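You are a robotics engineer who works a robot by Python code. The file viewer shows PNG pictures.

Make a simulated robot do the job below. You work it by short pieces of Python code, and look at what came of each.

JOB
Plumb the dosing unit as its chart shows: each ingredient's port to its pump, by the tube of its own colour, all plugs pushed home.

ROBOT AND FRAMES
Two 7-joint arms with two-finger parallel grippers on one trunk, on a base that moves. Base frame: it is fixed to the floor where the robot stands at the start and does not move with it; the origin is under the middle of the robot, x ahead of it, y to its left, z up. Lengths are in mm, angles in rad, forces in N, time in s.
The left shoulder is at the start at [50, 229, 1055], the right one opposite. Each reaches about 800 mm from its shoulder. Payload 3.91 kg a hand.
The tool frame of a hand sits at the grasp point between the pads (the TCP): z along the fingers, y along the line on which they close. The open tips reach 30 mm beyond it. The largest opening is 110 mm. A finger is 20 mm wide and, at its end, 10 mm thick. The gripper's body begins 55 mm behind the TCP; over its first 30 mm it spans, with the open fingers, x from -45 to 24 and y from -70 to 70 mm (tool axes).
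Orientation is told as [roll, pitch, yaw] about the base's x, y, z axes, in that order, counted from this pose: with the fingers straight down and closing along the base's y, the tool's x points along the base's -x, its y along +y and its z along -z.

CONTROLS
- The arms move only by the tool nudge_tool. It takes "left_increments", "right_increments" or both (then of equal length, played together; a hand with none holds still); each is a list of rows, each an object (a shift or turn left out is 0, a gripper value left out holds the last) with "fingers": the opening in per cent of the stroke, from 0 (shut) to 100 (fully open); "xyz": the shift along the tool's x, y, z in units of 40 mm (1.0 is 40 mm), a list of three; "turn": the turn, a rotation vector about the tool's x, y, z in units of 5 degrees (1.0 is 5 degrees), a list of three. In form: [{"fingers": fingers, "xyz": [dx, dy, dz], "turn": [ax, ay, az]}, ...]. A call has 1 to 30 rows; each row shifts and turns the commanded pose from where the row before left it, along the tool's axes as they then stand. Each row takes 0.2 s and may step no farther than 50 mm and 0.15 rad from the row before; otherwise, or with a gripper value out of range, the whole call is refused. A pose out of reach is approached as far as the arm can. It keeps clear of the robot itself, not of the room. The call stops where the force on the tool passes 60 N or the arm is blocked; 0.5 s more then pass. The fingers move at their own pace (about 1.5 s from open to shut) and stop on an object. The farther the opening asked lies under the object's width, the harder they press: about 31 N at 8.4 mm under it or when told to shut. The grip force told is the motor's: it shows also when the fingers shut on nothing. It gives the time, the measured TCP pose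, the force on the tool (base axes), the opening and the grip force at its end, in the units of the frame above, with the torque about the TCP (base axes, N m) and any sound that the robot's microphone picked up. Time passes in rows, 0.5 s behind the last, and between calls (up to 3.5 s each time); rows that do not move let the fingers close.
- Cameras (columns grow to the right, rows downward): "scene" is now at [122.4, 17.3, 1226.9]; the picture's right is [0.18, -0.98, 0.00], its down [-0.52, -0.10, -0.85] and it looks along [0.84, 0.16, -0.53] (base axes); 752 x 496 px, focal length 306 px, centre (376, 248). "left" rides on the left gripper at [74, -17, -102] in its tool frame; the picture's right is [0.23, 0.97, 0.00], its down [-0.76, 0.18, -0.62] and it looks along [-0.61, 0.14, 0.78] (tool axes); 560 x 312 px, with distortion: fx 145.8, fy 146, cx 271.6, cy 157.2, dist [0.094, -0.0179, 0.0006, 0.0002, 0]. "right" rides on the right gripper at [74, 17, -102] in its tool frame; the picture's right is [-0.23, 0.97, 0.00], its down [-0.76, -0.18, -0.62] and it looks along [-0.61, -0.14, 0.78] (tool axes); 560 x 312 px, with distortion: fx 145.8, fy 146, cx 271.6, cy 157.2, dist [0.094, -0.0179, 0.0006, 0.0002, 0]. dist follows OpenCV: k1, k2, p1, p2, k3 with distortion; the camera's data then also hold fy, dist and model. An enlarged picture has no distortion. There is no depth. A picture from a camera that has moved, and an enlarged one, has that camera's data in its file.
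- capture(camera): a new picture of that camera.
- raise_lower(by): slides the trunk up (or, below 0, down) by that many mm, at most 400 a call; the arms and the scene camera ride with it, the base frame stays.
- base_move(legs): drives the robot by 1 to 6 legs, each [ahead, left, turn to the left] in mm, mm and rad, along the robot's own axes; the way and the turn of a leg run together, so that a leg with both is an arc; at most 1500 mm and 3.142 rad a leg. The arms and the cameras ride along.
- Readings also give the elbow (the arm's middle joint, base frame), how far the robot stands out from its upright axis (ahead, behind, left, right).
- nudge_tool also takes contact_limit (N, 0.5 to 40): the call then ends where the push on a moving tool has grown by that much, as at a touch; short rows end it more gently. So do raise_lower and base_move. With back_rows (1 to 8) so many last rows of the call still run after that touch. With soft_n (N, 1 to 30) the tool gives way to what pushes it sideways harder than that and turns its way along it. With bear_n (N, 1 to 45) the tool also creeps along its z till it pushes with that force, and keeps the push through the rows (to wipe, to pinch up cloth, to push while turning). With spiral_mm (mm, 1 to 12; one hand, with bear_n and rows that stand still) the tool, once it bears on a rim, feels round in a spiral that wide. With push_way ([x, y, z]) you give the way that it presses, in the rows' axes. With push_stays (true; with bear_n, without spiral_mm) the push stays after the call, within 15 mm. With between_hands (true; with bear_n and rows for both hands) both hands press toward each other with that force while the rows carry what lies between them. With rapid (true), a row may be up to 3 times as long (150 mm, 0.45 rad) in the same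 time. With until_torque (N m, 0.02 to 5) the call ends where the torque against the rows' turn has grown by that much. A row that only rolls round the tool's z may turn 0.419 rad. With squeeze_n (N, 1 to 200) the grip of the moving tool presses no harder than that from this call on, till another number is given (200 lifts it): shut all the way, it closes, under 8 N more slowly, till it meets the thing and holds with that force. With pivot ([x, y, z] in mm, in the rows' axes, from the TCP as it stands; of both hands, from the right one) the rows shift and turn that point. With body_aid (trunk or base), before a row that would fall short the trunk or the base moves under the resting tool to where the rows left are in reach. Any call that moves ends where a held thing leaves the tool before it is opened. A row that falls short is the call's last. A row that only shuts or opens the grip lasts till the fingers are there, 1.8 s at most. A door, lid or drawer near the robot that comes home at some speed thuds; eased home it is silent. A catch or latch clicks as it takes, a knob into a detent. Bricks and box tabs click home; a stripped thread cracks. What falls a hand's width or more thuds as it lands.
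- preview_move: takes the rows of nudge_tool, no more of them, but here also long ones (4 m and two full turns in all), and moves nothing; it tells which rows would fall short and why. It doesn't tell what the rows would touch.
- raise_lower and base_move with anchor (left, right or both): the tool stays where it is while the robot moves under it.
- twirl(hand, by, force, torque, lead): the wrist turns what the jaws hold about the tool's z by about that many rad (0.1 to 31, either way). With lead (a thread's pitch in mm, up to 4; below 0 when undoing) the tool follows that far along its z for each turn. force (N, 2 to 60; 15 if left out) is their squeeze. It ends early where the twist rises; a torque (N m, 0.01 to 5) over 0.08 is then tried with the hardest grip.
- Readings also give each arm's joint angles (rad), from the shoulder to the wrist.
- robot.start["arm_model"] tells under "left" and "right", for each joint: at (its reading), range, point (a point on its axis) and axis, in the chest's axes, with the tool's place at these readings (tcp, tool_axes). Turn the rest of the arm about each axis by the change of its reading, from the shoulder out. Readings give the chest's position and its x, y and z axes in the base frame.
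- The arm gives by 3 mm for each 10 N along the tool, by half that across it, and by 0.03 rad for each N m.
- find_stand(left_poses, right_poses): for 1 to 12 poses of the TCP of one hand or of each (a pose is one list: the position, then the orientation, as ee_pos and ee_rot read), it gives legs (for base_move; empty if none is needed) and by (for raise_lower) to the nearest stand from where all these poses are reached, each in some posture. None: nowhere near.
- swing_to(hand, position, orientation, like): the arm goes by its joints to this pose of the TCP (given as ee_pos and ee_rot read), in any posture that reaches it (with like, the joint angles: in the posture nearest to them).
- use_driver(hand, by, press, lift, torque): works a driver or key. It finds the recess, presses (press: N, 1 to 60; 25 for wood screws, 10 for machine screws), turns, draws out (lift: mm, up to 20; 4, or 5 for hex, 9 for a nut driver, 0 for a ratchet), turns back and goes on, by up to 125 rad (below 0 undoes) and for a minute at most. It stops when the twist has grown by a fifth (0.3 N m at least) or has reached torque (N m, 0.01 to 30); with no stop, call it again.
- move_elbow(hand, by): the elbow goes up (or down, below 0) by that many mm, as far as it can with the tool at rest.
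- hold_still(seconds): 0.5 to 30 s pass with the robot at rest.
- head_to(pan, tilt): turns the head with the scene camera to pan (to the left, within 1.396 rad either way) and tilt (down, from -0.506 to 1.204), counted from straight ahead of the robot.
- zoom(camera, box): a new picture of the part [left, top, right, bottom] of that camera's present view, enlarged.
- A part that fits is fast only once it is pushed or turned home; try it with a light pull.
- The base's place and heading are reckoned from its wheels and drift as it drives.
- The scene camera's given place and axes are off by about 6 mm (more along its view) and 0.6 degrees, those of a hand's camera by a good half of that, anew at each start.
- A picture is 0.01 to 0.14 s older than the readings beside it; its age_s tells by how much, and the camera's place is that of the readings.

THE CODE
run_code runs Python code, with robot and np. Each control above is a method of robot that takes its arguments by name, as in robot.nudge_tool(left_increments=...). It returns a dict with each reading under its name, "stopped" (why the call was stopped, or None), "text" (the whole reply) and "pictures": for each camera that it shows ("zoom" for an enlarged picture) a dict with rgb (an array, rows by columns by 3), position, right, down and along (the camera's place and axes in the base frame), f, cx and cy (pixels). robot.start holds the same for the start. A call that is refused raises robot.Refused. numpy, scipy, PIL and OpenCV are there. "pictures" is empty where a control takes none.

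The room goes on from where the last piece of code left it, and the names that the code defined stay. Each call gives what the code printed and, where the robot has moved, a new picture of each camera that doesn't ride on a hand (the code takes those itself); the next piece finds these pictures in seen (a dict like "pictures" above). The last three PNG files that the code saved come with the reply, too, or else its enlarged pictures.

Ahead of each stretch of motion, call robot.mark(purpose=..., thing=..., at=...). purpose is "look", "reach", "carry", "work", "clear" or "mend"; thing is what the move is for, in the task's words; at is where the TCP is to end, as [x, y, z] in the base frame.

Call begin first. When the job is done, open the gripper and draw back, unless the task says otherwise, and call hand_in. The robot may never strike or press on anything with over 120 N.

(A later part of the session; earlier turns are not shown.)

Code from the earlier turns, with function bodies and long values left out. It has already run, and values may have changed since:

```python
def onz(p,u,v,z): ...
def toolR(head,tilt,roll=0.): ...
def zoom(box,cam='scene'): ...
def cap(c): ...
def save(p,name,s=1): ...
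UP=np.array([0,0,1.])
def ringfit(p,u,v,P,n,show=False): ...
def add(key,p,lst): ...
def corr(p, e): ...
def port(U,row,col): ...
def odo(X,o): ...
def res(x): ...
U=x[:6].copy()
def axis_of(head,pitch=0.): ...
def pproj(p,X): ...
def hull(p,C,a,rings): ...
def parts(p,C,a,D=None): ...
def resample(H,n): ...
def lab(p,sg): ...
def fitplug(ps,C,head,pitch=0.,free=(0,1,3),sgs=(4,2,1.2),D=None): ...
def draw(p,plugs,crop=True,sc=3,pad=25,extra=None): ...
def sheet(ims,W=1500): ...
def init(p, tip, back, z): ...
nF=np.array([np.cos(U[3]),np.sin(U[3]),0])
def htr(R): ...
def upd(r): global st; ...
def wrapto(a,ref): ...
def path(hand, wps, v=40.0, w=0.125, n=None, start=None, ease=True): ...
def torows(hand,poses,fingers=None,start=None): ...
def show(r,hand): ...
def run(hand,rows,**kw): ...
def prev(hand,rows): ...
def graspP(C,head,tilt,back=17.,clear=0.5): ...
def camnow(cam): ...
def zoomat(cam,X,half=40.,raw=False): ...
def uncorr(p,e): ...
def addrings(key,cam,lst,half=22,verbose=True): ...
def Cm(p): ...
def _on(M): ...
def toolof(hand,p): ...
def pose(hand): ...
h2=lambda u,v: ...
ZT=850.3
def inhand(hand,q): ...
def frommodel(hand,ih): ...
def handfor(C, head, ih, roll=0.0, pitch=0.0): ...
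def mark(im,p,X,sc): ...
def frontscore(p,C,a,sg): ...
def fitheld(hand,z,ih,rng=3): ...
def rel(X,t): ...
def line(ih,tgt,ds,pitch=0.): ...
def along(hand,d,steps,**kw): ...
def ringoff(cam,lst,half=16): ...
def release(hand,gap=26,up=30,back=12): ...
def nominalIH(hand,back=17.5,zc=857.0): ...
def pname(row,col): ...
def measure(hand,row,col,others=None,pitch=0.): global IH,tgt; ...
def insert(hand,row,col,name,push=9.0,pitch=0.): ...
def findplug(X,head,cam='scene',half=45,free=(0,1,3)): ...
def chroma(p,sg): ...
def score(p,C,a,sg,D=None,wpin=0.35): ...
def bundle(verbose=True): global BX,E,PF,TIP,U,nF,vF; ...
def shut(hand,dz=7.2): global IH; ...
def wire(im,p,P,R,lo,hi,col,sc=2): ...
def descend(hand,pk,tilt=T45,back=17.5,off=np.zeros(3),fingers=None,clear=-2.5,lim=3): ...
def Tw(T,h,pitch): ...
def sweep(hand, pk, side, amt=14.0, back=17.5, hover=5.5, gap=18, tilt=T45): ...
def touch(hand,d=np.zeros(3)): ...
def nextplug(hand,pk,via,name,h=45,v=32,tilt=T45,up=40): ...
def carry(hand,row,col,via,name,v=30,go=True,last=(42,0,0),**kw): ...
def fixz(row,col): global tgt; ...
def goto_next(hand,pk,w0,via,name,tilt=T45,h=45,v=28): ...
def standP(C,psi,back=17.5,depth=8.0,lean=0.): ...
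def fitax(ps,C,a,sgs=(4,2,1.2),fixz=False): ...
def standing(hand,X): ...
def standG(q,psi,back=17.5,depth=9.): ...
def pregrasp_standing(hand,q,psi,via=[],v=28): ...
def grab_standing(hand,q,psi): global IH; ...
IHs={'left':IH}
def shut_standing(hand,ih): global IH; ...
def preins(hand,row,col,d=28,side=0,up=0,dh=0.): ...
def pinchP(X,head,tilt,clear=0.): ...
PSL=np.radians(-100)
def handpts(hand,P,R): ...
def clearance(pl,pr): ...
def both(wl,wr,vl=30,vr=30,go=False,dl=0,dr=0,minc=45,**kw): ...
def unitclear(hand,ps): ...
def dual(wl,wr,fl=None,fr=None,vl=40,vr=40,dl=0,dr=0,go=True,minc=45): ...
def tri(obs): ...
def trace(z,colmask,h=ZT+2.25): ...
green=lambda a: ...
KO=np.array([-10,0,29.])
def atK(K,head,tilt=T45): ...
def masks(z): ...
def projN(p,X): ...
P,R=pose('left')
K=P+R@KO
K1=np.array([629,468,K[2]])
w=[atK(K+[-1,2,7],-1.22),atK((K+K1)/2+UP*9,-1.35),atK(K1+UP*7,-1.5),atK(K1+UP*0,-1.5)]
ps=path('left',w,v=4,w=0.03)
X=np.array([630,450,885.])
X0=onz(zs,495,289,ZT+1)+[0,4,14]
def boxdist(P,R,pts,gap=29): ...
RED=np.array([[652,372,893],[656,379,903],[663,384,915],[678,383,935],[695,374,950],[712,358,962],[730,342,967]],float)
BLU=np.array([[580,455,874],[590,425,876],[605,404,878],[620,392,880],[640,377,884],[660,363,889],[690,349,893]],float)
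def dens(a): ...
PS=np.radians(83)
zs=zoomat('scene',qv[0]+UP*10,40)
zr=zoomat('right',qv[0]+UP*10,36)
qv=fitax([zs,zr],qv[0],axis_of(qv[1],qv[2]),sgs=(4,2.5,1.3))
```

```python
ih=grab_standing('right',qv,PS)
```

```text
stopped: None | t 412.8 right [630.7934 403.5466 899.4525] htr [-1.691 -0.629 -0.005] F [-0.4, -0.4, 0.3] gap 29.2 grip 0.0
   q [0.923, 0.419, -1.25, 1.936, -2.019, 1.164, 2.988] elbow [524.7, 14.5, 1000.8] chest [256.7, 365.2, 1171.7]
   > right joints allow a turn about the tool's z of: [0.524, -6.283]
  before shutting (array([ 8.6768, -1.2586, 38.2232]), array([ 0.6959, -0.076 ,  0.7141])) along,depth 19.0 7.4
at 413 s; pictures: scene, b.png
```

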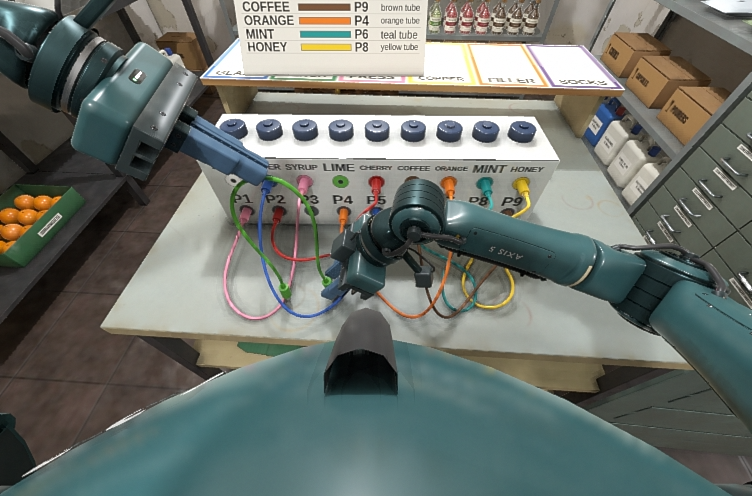

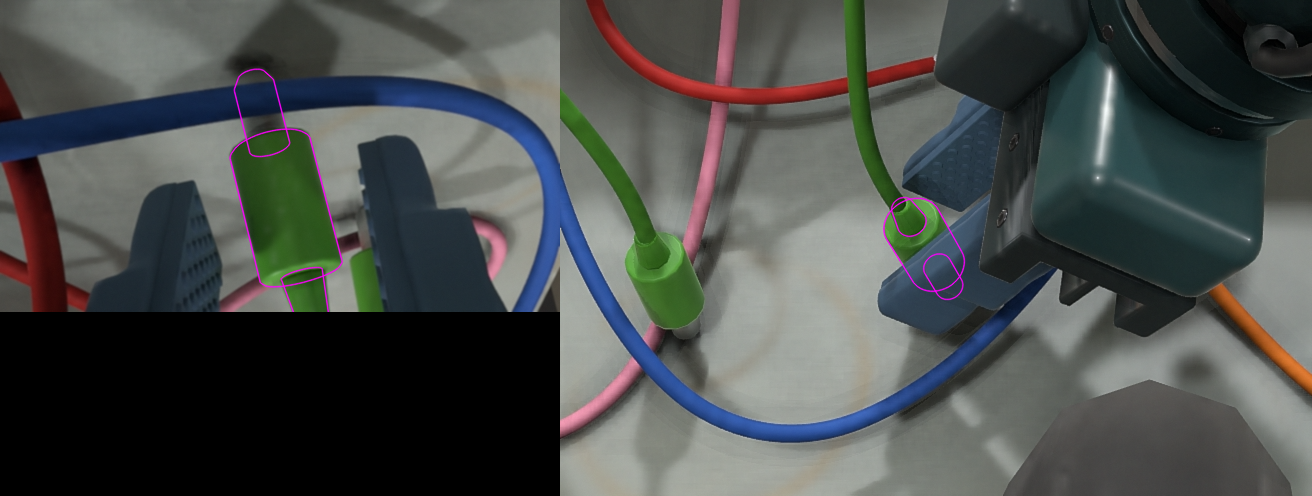

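```python
shut_standing('right',ih)
```

```text
stopped: None | t 413.6 right [631.2323 403.1161 900.452 ] htr [-1.689 -0.629 -0.006] F [0.3, 1.1, 0.2] gap 14.7 grip 31.5
   q [0.923, 0.419, -1.25, 1.932, -2.018, 1.164, 2.985] elbow [524.7, 14.5, 1000.8] chest [256.7, 365.2, 1171.7]
   > right joints allow a turn about the tool's z of: [0.524, -6.283]
  shift [-0.26  0.  ] scene says: depth 0.32 lean 0.023 side -0.32 (array([ 8.4973,  0.005 , 38.0391]), array([ 0.6979, -0.    ,  0.7162]))
at 414 s; pictures: scene, a.png
```

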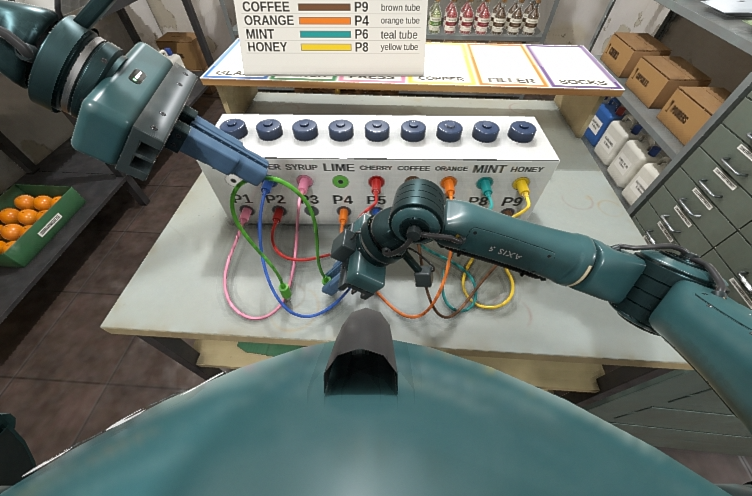

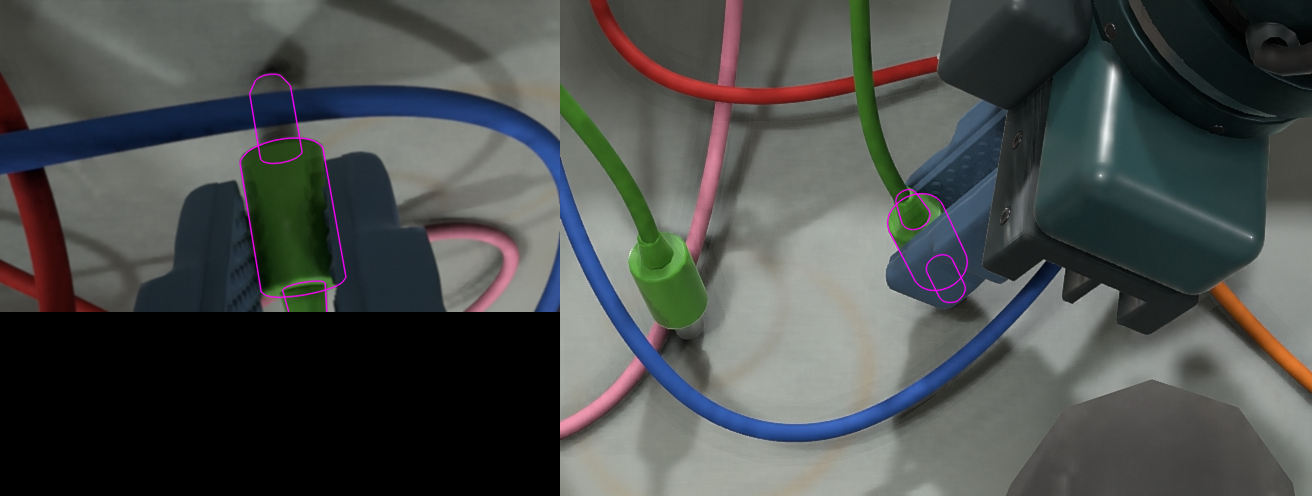

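```python
IH=IHs['right']
def atC(C,head,tilt,ih): return np.array(C,float)-toolR(head,tilt)@ih[0],(head,tilt)
PR,RR=pose('right');PL,RL=pose('left');aR,aL=htr(RR),htr(RL)
def plan(hd):
    wr=[(PR+[0,-8,50],aR),atC((655,325,1020),-0.8,0.0,IH),atC((705,335,1190),0.05,0.75,IH),Tw((632,400,1310),hd-0.2,0.4),Tw((630,438,1366),hd,0.5)]
    pr=path('right',wr,v=32,w=0.135)
    k=next(i for i,(P,R) in enumerate(pr) if (P+R@IH[0])[2]>1150)
    wl=[(PL+[0,30,22],aL),((640,610,1100),(-0.1,0.0)),((635,620,1030),(1.396,-0.782))]
    pl=[(PL,RL)]*(k+1)+path('left',wl,v=32,w=0.135)
    n=max(len(pl),len(pr));pl+=[pl[-1]]*(n-len(pl));pr+=[pr[-1]]*(n-len(pr))
    return pl,pr,k
for hd in (0.7,1.0):
    pl,pr,k=plan(hd);print(hd,len(pl),k)
    print('span',[int(np.linalg.norm(P+R@(IH[0]-IH[1]*35)-(PL+RL@KO))) for P,R in pr[:k+3]])
    print('clear',clearance(pl,pr));print('unit',min(unitclear('left',pl)),min(unitclear('right',pr)))
    print(robot.preview_move(left_increments=torows('left',pl[:30]),right_increments=torows('right',pr[:30]))['text'][:400])
    print(robot.preview_move(left_increments=torows('left',pl[::2]+[pl[-1]]),right_increments=torows('right',pr[::2]+[pr[-1]]))['text'][:400])
```

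```text
0.7 46 17
span [196, 168, 145, 137, 135, 135, 137, 139, 140, 140, 138, 135, 133, 132, 134, 137, 142, 149, 158, 168]
clear [85, 72, 69, 69, 70, 70, 69, 67, 62, 57, 52, 48, 48, 51, 57, 65, 72, 72, 86, 117, 132, 130, 124, 115, 99, 93, 98, 95, 87, 79, 74, 72, 72, 77, 85, 97, 111, 127, 144, 162, 181, 200, 219, 236, 245, 249]
unit 115 85
every row is in reach
every row is in reach
1.0 46 17
span [196, 168, 146, 137, 135, 135, 137, 138, 140, 140, 139, 135, 133, 132, 133, 137, 142, 149, 157, 166]
clear [85, 73, 69, 69, 70, 70, 69, 67, 63, 58, 53, 48, 47, 50, 56, 64, 71, 70, 84, 116, 137, 143, 144, 141, 120, 103, 95, 92, 74, 65, 60, 59, 60, 66, 76, 88, 102, 119, 136, 154, 173, 191, 210, 227, 237, 240]
unit 115 85
every row is in reach
every row is in reach
at 414 s; pictures: scene
```

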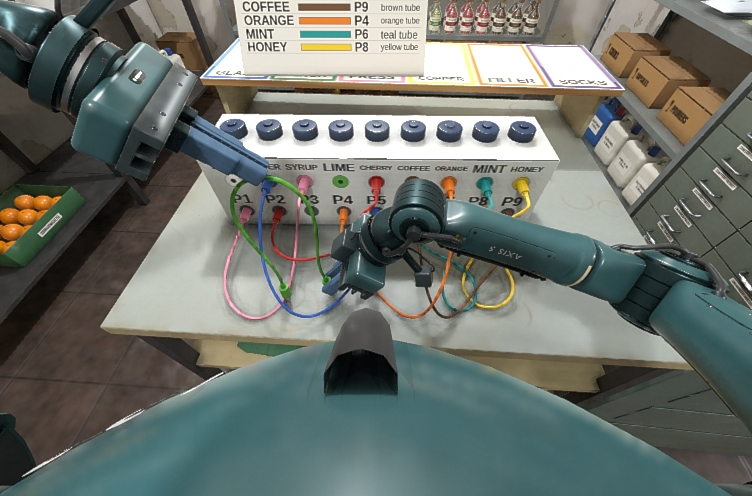

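```python
wr1=[(PR+[0,-8,50],aR),atC((655,315,1020),-0.8,0.0,IH),atC((703,325,1170),0.0,0.7,IH)]
pr=path('right',wr1,v=32,w=0.135);print(len(pr),clearance([(PL,RL)]*len(pr),pr))
robot.mark(purpose='carry',thing='green tube plug, raising the tube',at=[float(t) for t in Tw((630,438,1366),0.7,0.5)[0]])
r=run('right',torows('right',pr))
save(zoom([150,60,520,360]),'s.png',1.5)
```

```text
20 [85, 72, 70, 72, 74, 75, 76, 74, 70, 66, 61, 57, 56, 58, 64, 72, 79, 82, 83, 83]
stopped: None | t 418.0 right [ 670.8186  324.1817 1192.7043] htr [-0.005  0.702  0.003] F [1.5, -0.5, -0.1] gap 14.7 grip 30.9
   q [2.049, 0.375, -1.456, 2.018, -1.747, 1.656, 1.585] elbow [551.4, 25.2, 1310.0] chest [256.3, 365.7, 1171.7]
   > right joints allow a turn about the tool's z of: [1.396, -4.538]
at 418 s; pictures: scene, s.png
```

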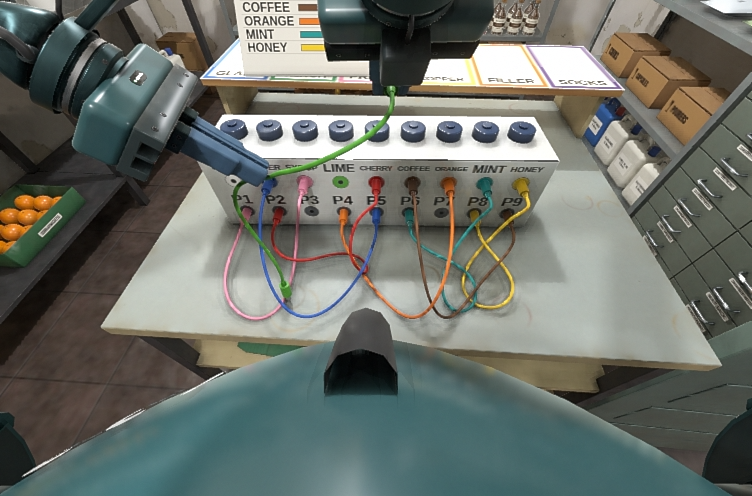

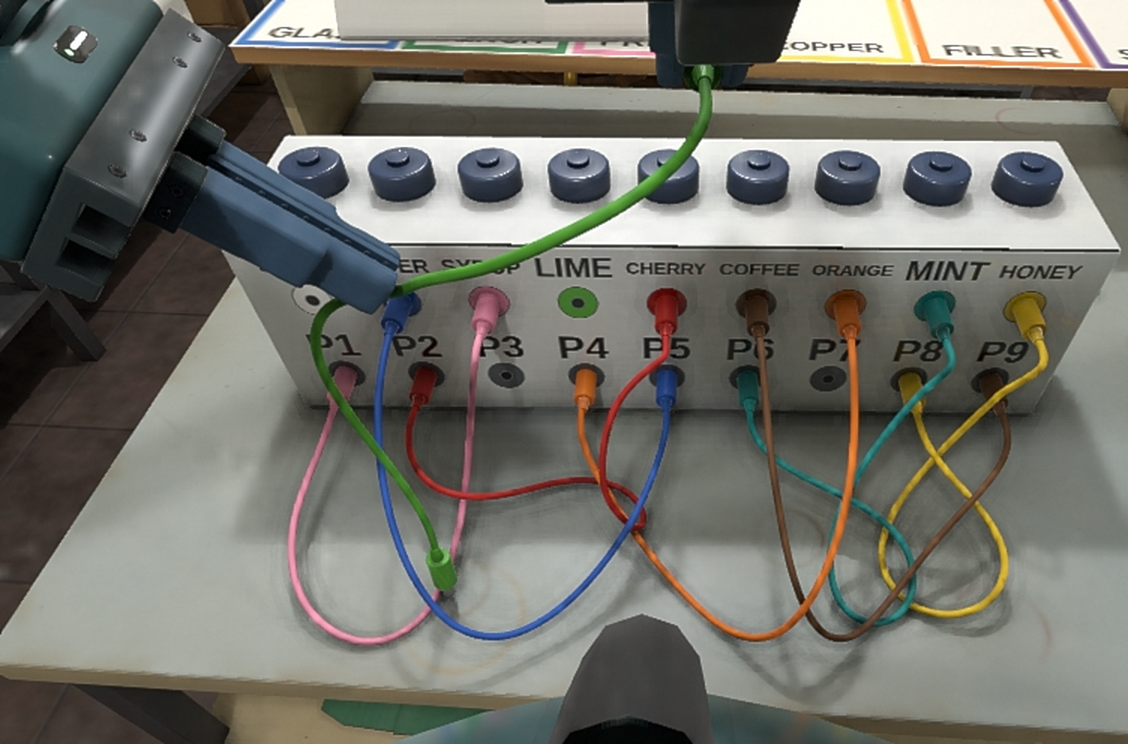

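```python
PR,RR=pose('right');PL,RL=pose('left');aR,aL=htr(RR),htr(RL)
wr=[Tw((628,385,1240),0.3,0.2),Tw((628,430,1320),0.6,0.43),Tw((628,442,1362),0.7,0.5)]
pr=[(PR,RR)]*2+path('right',wr,v=20,w=0.08)
wl=[(PL+[0,35,22],aL),((640,615,1090),(-0.1,0.0)),((625,620,1030),(1.396,-0.782))]
pl=[(PL,RL)]*2+path('left',wl,v=32,w=0.138)
n=max(len(pl),len(pr));pl+=[pl[-1]]*(n-len(pl));pr+=[pr[-1]]*(n-len(pr))
cl=clearance(pl,pr);print(n,cl)
Lr,Rr=torows('left',pl,{0:26}),torows('right',pr)
p=robot.preview_move(left_increments=Lr[:30],right_increments=Rr[:30]);print(p['text'])
if n<=30 and min(cl)>45 and 'every row' in p['text']:
    robot.mark(purpose='reach',thing='second green tube plug',at=[float(t) for t in standP(np.array([628,442,866.]),PSL)[0]])
    r=upd(robot.nudge_tool(left_increments=Lr,right_increments=Rr,squeeze_n=200));show(r,'left');show(r,'right')
    X=np.array([630,445,885.])
    zs=zoomat('scene',X,80);zr=zoomat('left',X,80)
    save(sheet([zs['rgb'],zr['rgb']]),'a.png')
```

```text
30 [84, 84, 92, 110, 121, 120, 117, 115, 115, 111, 104, 102, 93, 86, 77, 74, 75, 79, 87, 98, 111, 126, 143, 160, 178, 196, 214, 232, 241, 244]
every row is in reach
stopped: None | t 424.8 left [ 624.6454  620.8626 1029.5612] htr [ 1.393 -0.775  0.   ] F [0.7, 0.4, 0.0] gap 28.7 grip 0.0
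   q [1.82, 1.475, -1.852, 1.983, -0.813, 1.279, 1.822] elbow [383.3, 896.0, 1176.8] chest [256.1, 365.2, 1171.4]
   > left joints allow a turn about the tool's z of: [4.712, -1.222]
   > right joints allow a turn about the tool's z of: [2.443, -4.538]
stopped: None | t 424.8 right [ 658.6976  468.5217 1363.6255] htr [ 0.7    1.307 -0.   ] F [-1.2, 0.2, 0.0] gap 14.7 grip 31.0
   q [2.128, 0.251, -1.267, 1.861, -2.061, 1.119, 1.178] elbow [547.5, 60.7, 1337.2] chest [256.1, 365.2, 1171.4]
   > left joints allow a turn about the tool's z of: [4.712, -1.222]
   > right joints allow a turn about the tool's z of: [2.443, -4.538]
at 425 s; pictures: scene, a.png
```

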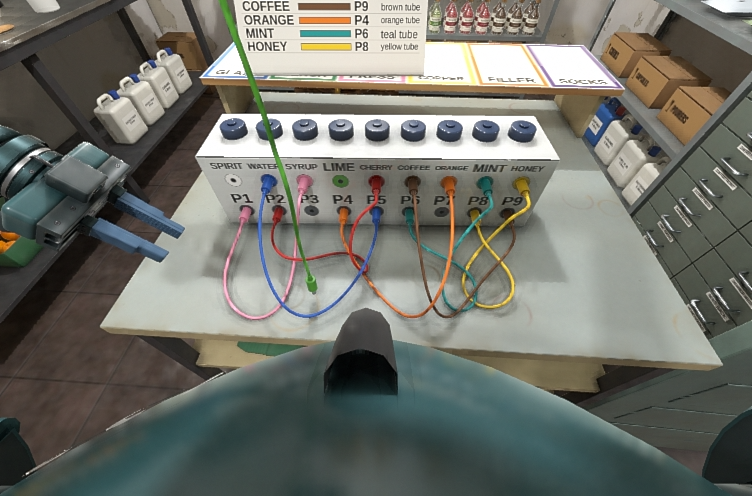

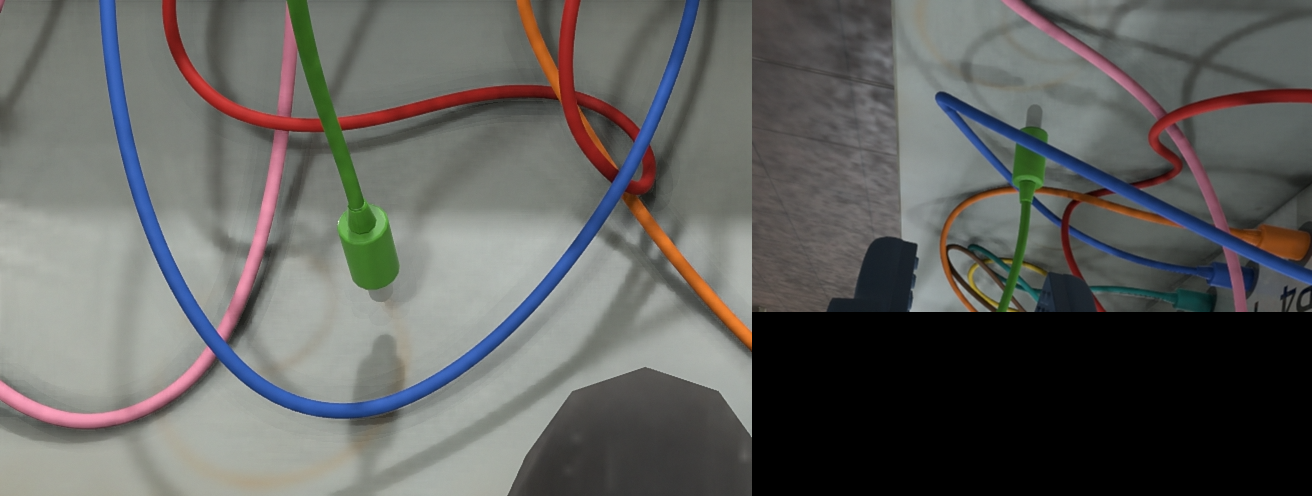

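```python
tB=tri([(zs,381,299),(zr,283,105)]);print(tB)
dz=float(np.clip(tB[2]-ZT+2.0,5,18));print(dz)
P,R=pose('right');robot.mark(purpose='carry',thing='loose green plug on to its tip',at=[float(t) for t in P-UP*dz])
r=run('right',torows('right',path('right',[(P-UP*dz,htr(R))],v=5)))
zs=zoomat('scene',X,60);zr=zoomat('left',X,60)
save(sheet([zs['rgb'],zr['rgb']]),'a.png')
```

```text
[626.3073 446.5114 860.6649]
12.364945176637548
stopped: None | t 426.1 right [ 657.2876  469.1702 1353.1868] htr [ 0.701  1.305 -0.   ] F [-0.3, 0.2, -0.5] gap 14.7 grip 31.1
   q [2.112, 0.257, -1.276, 1.89, -2.089, 1.121, 1.203] elbow [548.5, 58.4, 1328.0] chest [256.2, 365.1, 1171.4]
   > right joints allow a turn about the tool's z of: [2.443, -4.712]
at 426 s; pictures: scene, a.png
```

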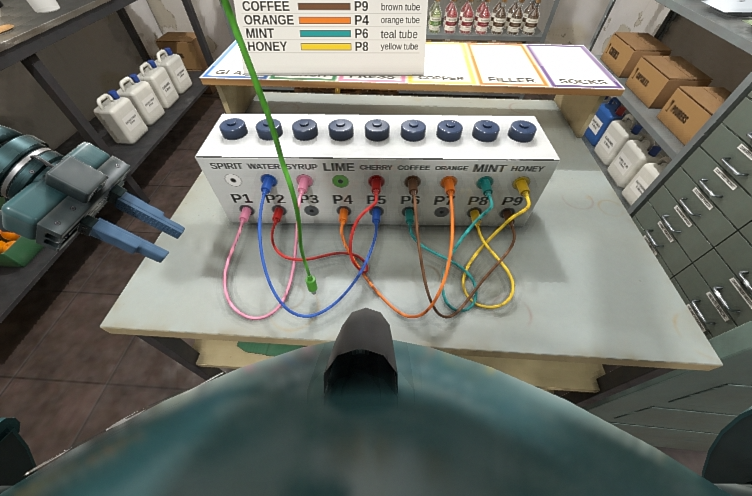

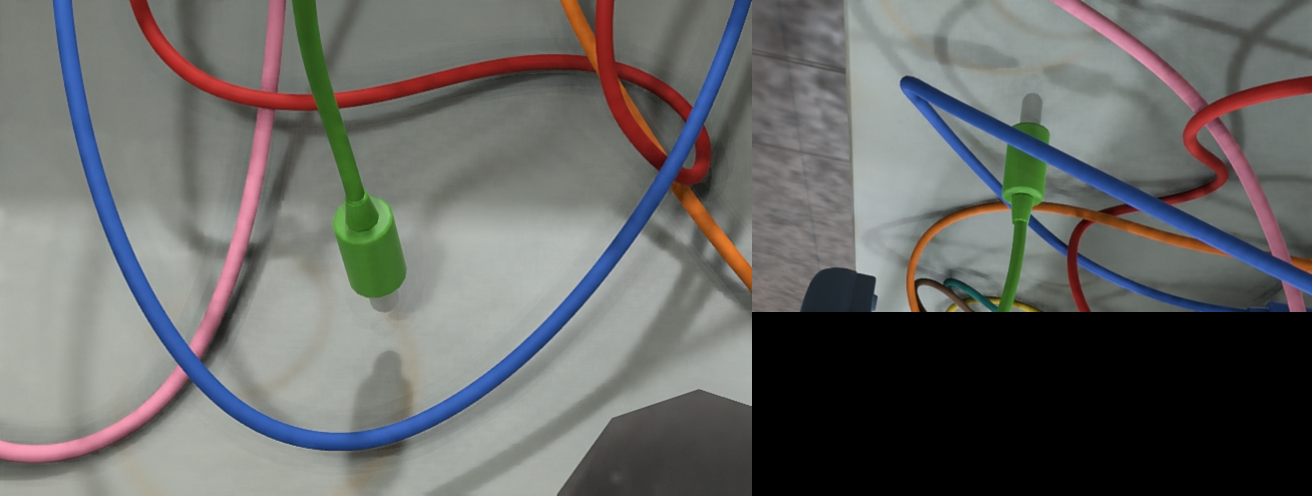

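```python
zs=zoomat('scene',X,40);zr=zoomat('left',X,40)
save(sheet([zs['rgb'],zr['rgb'],cap('right')['rgb'],cap('left')['rgb']]),'a.png')
save(zoom([150,0,450,330]),'s.png',1.5)
```

```text
at 426 s; pictures: a.png, s.png
```

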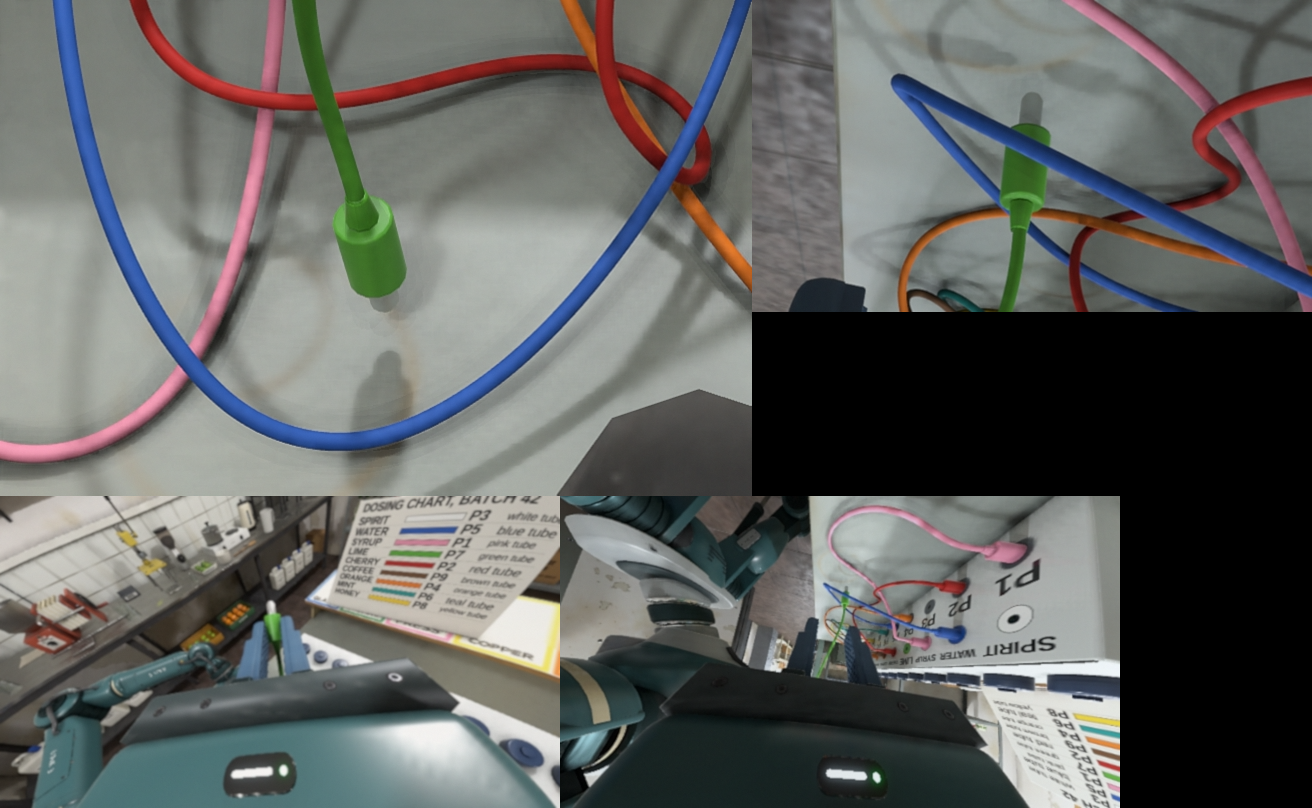

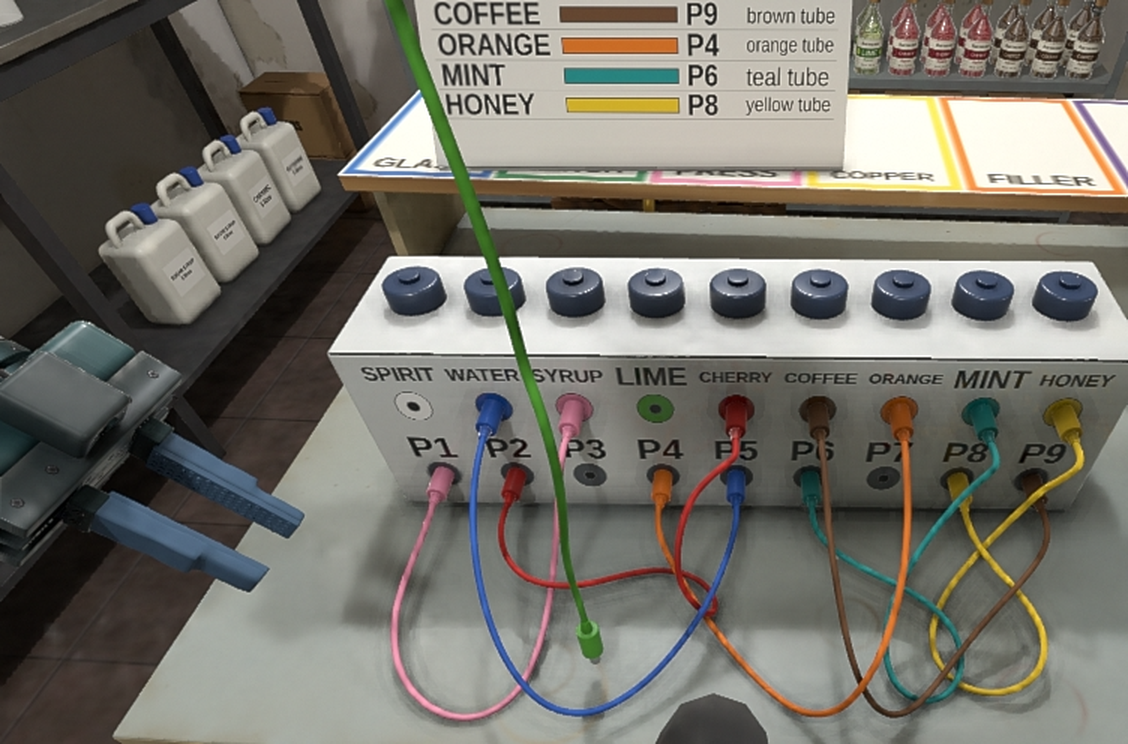

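```python
X0=tB+UP*15
qv=standing('left',X0)
G,an=standG(qv,PSL);zt=toolR(*an)[:,2]
PR,RR=pose('right')
robot.mark(purpose='reach',thing='second green tube plug',at=[float(t) for t in G])
r=dual([(G-zt*90,an),(G-zt*45,an)],[(PR+UP*8,htr(RR))],vl=28,vr=2)
qv=standing('left',qv[0])
```

```text
standing [626.9468 445.9423 878.1105] axis [-0.0574  0.0034 -0.9983]
clearance 222 unit L [118, 106, 96, 87, 81, 79, 81, 82] R [327, 329, 330, 332, 333, 333, 333, 333]
8 every row is in reach
stopped: None | t 428.2 left [638.1529 496.8916 941.2975] htr [ 1.397 -0.793 -0.   ] F [0.3, -0.5, -0.7] gap 28.7 grip 0.1
   q [1.63, 1.119, -1.979, 2.021, -0.92, 0.782, 1.925] elbow [486.3, 857.3, 1171.3] chest [255.6, 364.7, 1172.3]
   > left joints allow a turn about the tool's z of: [5.061, -1.396]
   > right joints allow a turn about the tool's z of: [2.443, -4.538]
stopped: None | t 428.2 right [ 657.8991  469.2192 1358.6246] htr [ 0.7    1.307 -0.   ] F [-0.6, -0.2, -0.5] gap 14.7 grip 30.9
   q [2.119, 0.255, -1.276, 1.881, -2.079, 1.117, 1.196] elbow [546.9, 61.8, 1337.8] chest [255.6, 364.7, 1172.3]
   > left joints allow a turn about the tool's z of: [5.061, -1.396]
   > right joints allow a turn about the tool's z of: [2.443, -4.538]
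standing [630.5702 446.489  873.4482] axis [-0.042  -0.0053 -0.9991]
at 428 s; pictures: scene, a.png
```

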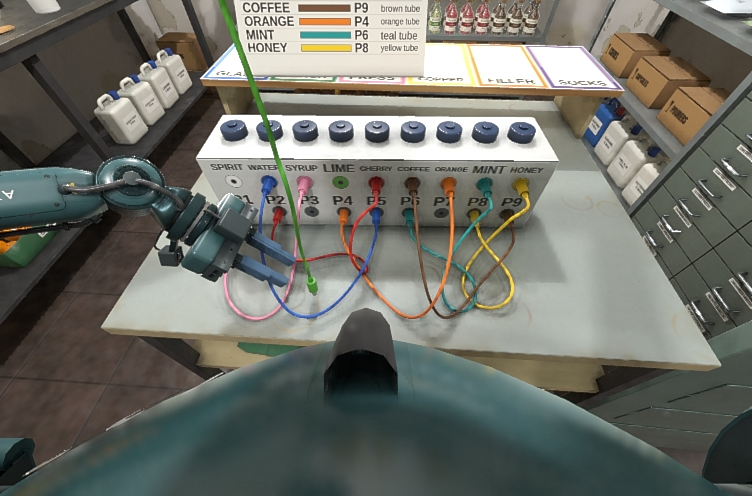

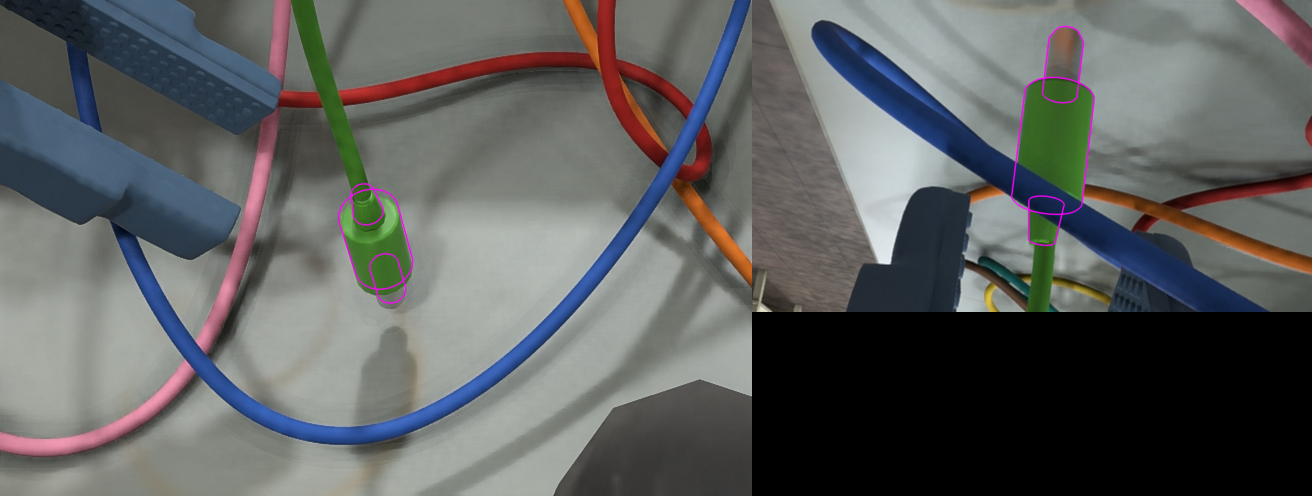

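```python
for i in range(3):
    qv=standing('left',qv[0]); print(cap('left').get('time',None))
print([k for k in cap('left').keys()])
```

```text
standing [630.5765 446.4592 873.4359] axis [-0.045  -0.0092 -0.9989]
None
standing [630.5854 446.6719 873.5162] axis [-0.0436  0.0022 -0.999 ]
None
standing [630.5929 446.5298 873.4704] axis [-0.0425 -0.0054 -0.9991]
None
['position', 'right', 'down', 'along', 'f', 'cx', 'cy', 'fy', 'dist', 'model', 'age_s', 'rgb']
at 428 s; pictures: a.png
```

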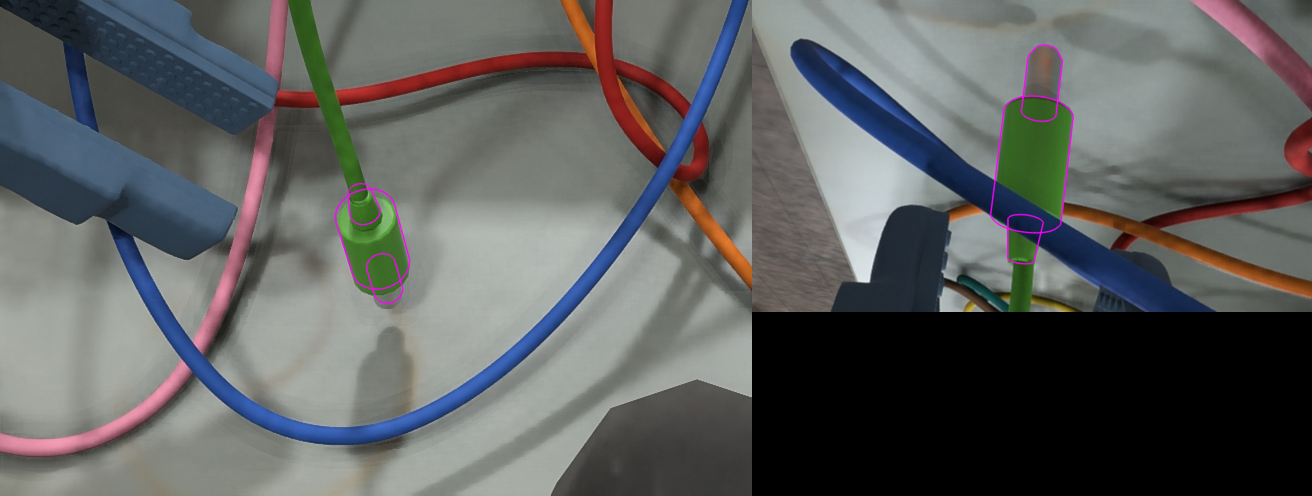

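```python
ih=grab_standing('left',qv,PSL)
```

```text
stopped: None | t 430.7 left [631.9969 464.5914 905.4888] htr [ 1.397 -0.793 -0.   ] F [0.4, 0.5, 0.2] gap 28.7 grip 0.1
   q [1.552, 1.004, -2.011, 2.0, -0.983, 0.644, 1.965] elbow [513.6, 832.8, 1163.4] chest [255.5, 364.7, 1172.3]
   > left joints allow a turn about the tool's z of: [5.061, -1.571]
  before shutting (array([ 9.3637, -1.1334, 36.0741]), array([ 0.7087, -0.0473,  0.7039])) along,depth 18.0 9.4
at 431 s; pictures: scene, b.png
```

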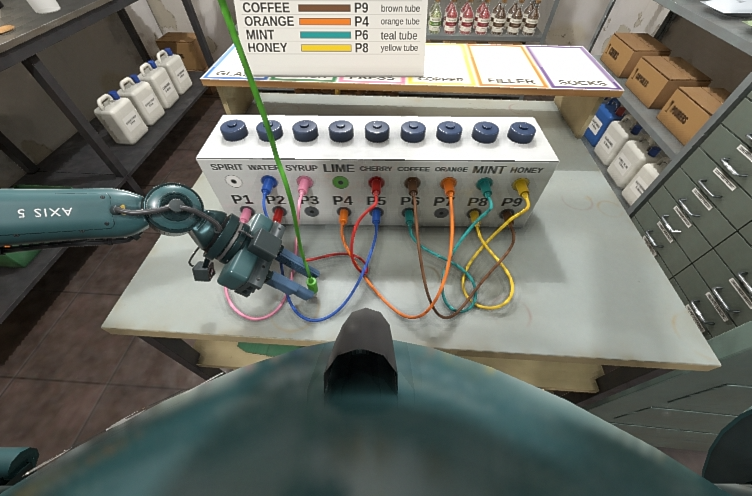

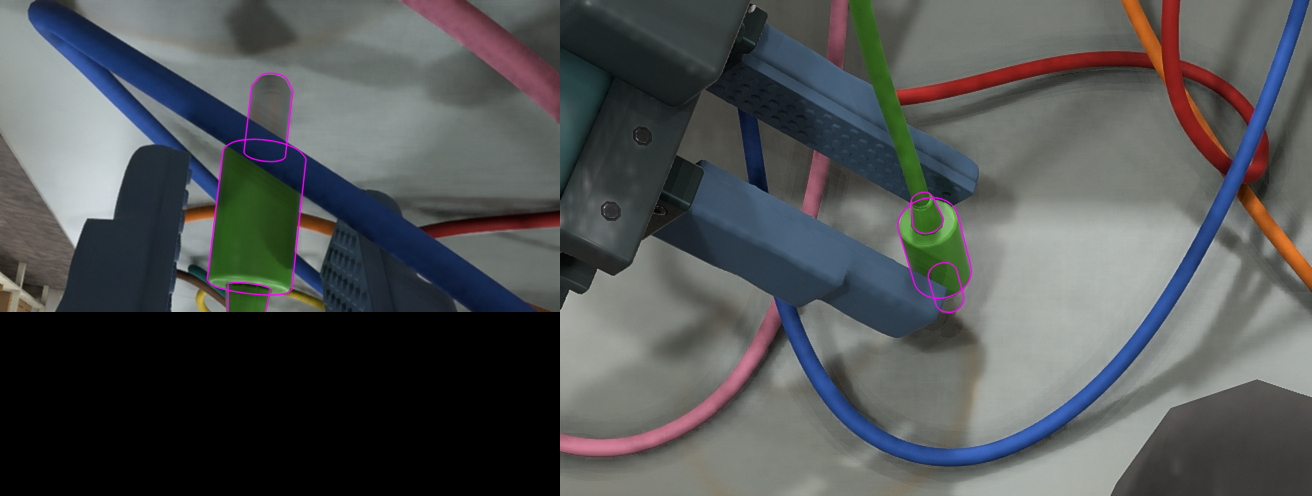

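```python
shut_standing('left',ih)
print(port(U,0,7),port(U,1,4))
P,R=pose('left');a0=htr(R)
wl=[(P+[0,8,50],a0),((630,520,1040),(0.7,0.0)),preins('left',1,4,75,35,55,0.1),preins('left',1,4,50,12,12),preins('left',1,4,34)]
wr=[handfor(np.array([700,340,1300.]),0.4,IHs['right'],pitch=.45),handfor(np.array([705,215,1130.]),0.15,IHs['right'],pitch=.2),preins('right',0,7,72,-22,85,0.03),preins('right',0,7,46,-16,12,0.05),preins('right',0,7)]
both(wl,wr,go=False,dr=3)
```

```text
stopped: None | t 431.2 left [631.9369 464.5914 905.4794] htr [ 1.398 -0.793 -0.001] F [-0.6, 0.4, -0.1] gap 14.7 grip 30.9
   q [1.552, 1.004, -2.012, 2.002, -0.984, 0.642, 1.965] elbow [513.6, 832.8, 1163.4] chest [255.6, 364.7, 1172.3]
   > left joints allow a turn about the tool's z of: [5.061, -1.571]
  shift [ 0.05 -0.34] scene says: depth 0.08 lean 0.017 side -0.44 (array([ 9.4001, -0.339 , 36.1103]), array([ 0.7095, -0.    ,  0.7047]))
[775.4272 206.232  891.2557] [789.1581 395.0737 964.4502]
tube span [360, 334, 309, 289, 277, 270, 267, 266, 269, 273, 278, 284, 290, 294, 295, 292, 286, 279, 272, 265, 257, 250, 243, 234, 213, 203]
clearance [241, 218, 196, 172, 162, 156, 153, 153, 156, 160, 157, 156, 155, 154, 152, 149, 146, 137, 126, 117, 110, 105, 101, 94, 73, 63]
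26 every row is in reach
at 431 s; pictures: scene, a.png
```

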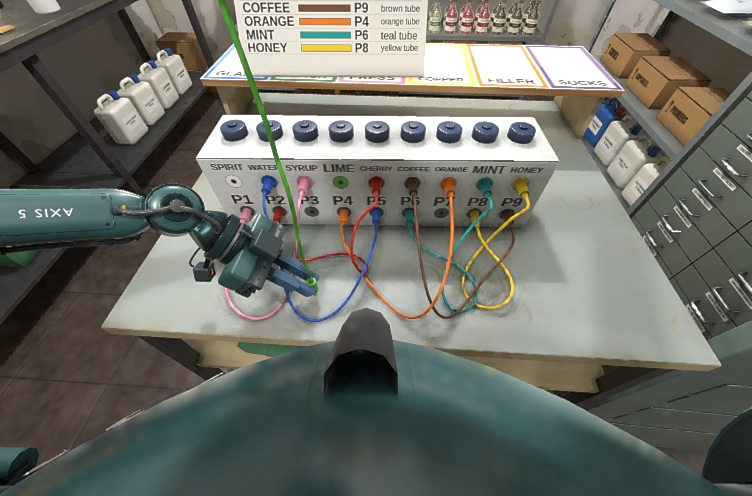

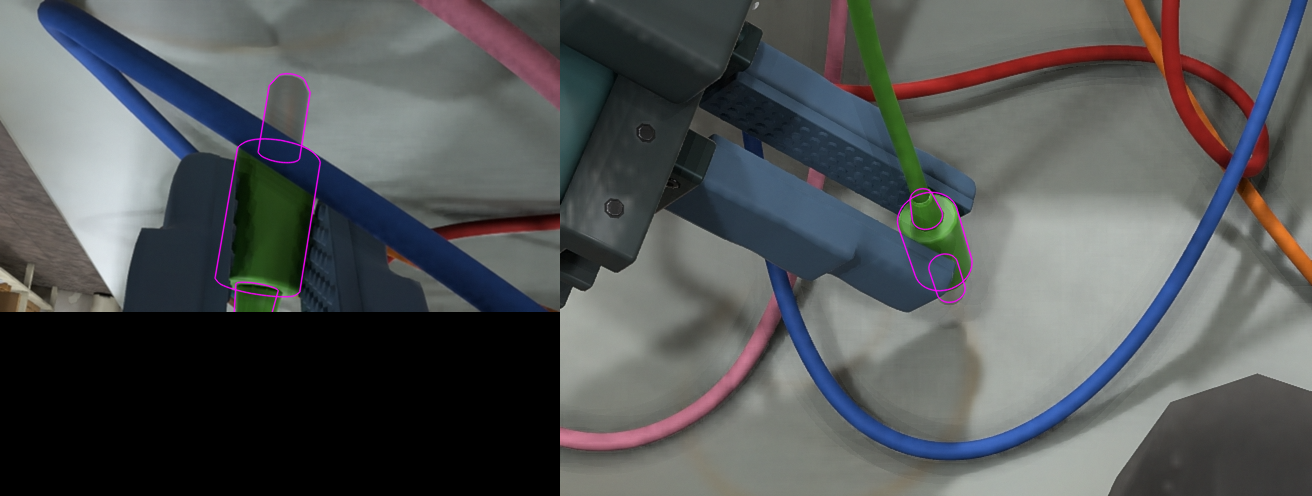

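```python
wr=[handfor(np.array([700,340,1300.]),0.4,IHs['right'],pitch=.45),handfor(np.array([705,210,1130.]),0.15,IHs['right'],pitch=.2),preins('right',0,7,68,-30,85,0.03),preins('right',0,7,46,-23,12,0.07),preins('right',0,7)]
robot.mark(purpose='carry',thing='green tube plugs to P7 and LIME',at=[float(t) for t in handfor(port(U,0,7),U[3],IHs['right'])[0]])
both(wl,wr,go=True,dr=3)
save(zoom([200,120,560,350]),'s.png');save(sheet([cap('left')['rgb'],cap('right')['rgb']]),'b.png')
```

```text
tube span [360, 334, 309, 289, 277, 269, 266, 266, 269, 273, 279, 286, 293, 297, 299, 296, 291, 286, 280, 273, 266, 258, 252, 241, 215, 203]
clearance [241, 218, 196, 172, 162, 156, 153, 154, 158, 161, 159, 159, 159, 158, 156, 154, 152, 143, 133, 125, 119, 114, 111, 101, 75, 63]
26 every row is in reach
stopped: None | t 436.9 left [723.8771 400.4114 982.8776] htr [-0.068  0.785 -0.001] F [-0.7, -0.2, -0.4] gap 14.6 grip 30.7
   q [1.96, 0.351, -2.15, 2.129, -2.313, 1.225, 2.018] elbow [601.0, 668.7, 1272.6] chest [256.7, 365.4, 1169.5]
   > left joints allow a turn about the tool's z of: [5.411, -1.745]
   > right joints allow a turn about the tool's z of: [1.571, -5.236]
stopped: None | t 436.9 right [711.3137 206.5959 915.6212] htr [-0.076  0.792 -0.01 ] F [-1.7, -2.0, 2.9] gap 14.7 grip 30.5
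   q [1.419, 0.716, -1.855, 2.171, -2.7, 1.379, 1.714] elbow [526.2, -65.5, 1128.6] chest [256.7, 365.4, 1169.5]
   > left joints allow a turn about the tool's z of: [5.411, -1.745]
   > right joints allow a turn about the tool's z of: [1.571, -5.236]
at 437 s; pictures: scene, s.png, b.png
```

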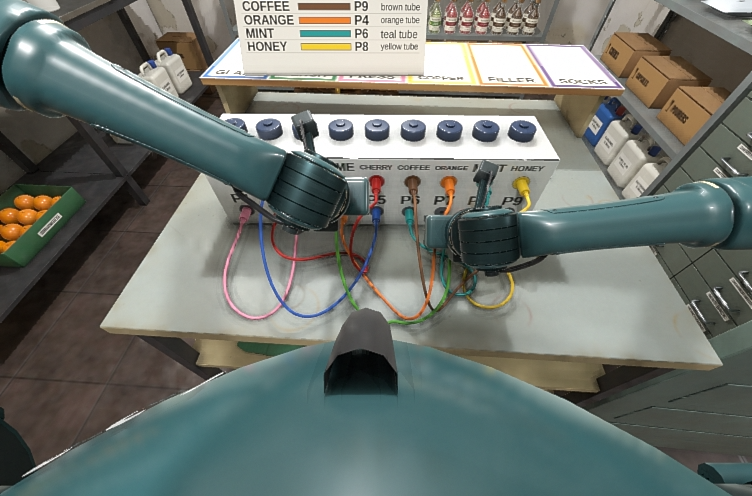

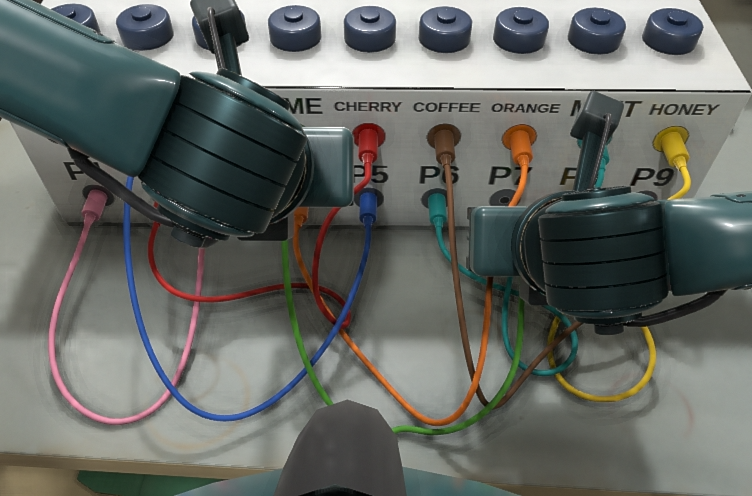

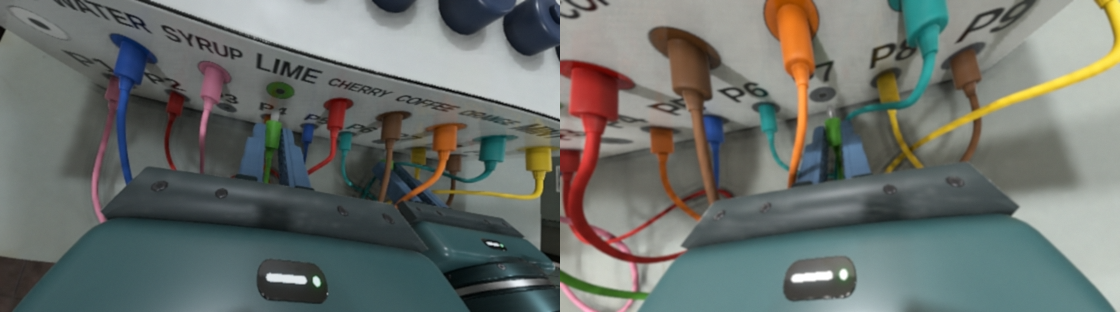

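```python
IH=IHs['right'];q=frommodel('right',IH);print(rel(q[0],port(U,0,7)))
z=zoomat('right',q[0]+nF*5,55);zl=zoomat('left',q[0]+nF*5,75)
save(draw(z,[q],crop=False,sc=2),'a.png');save(draw(zl,[q],crop=False,sc=2),'b.png')
```

```text
[-30.94  -4.6    3.68]
at 437 s; pictures: a.png, b.png
```

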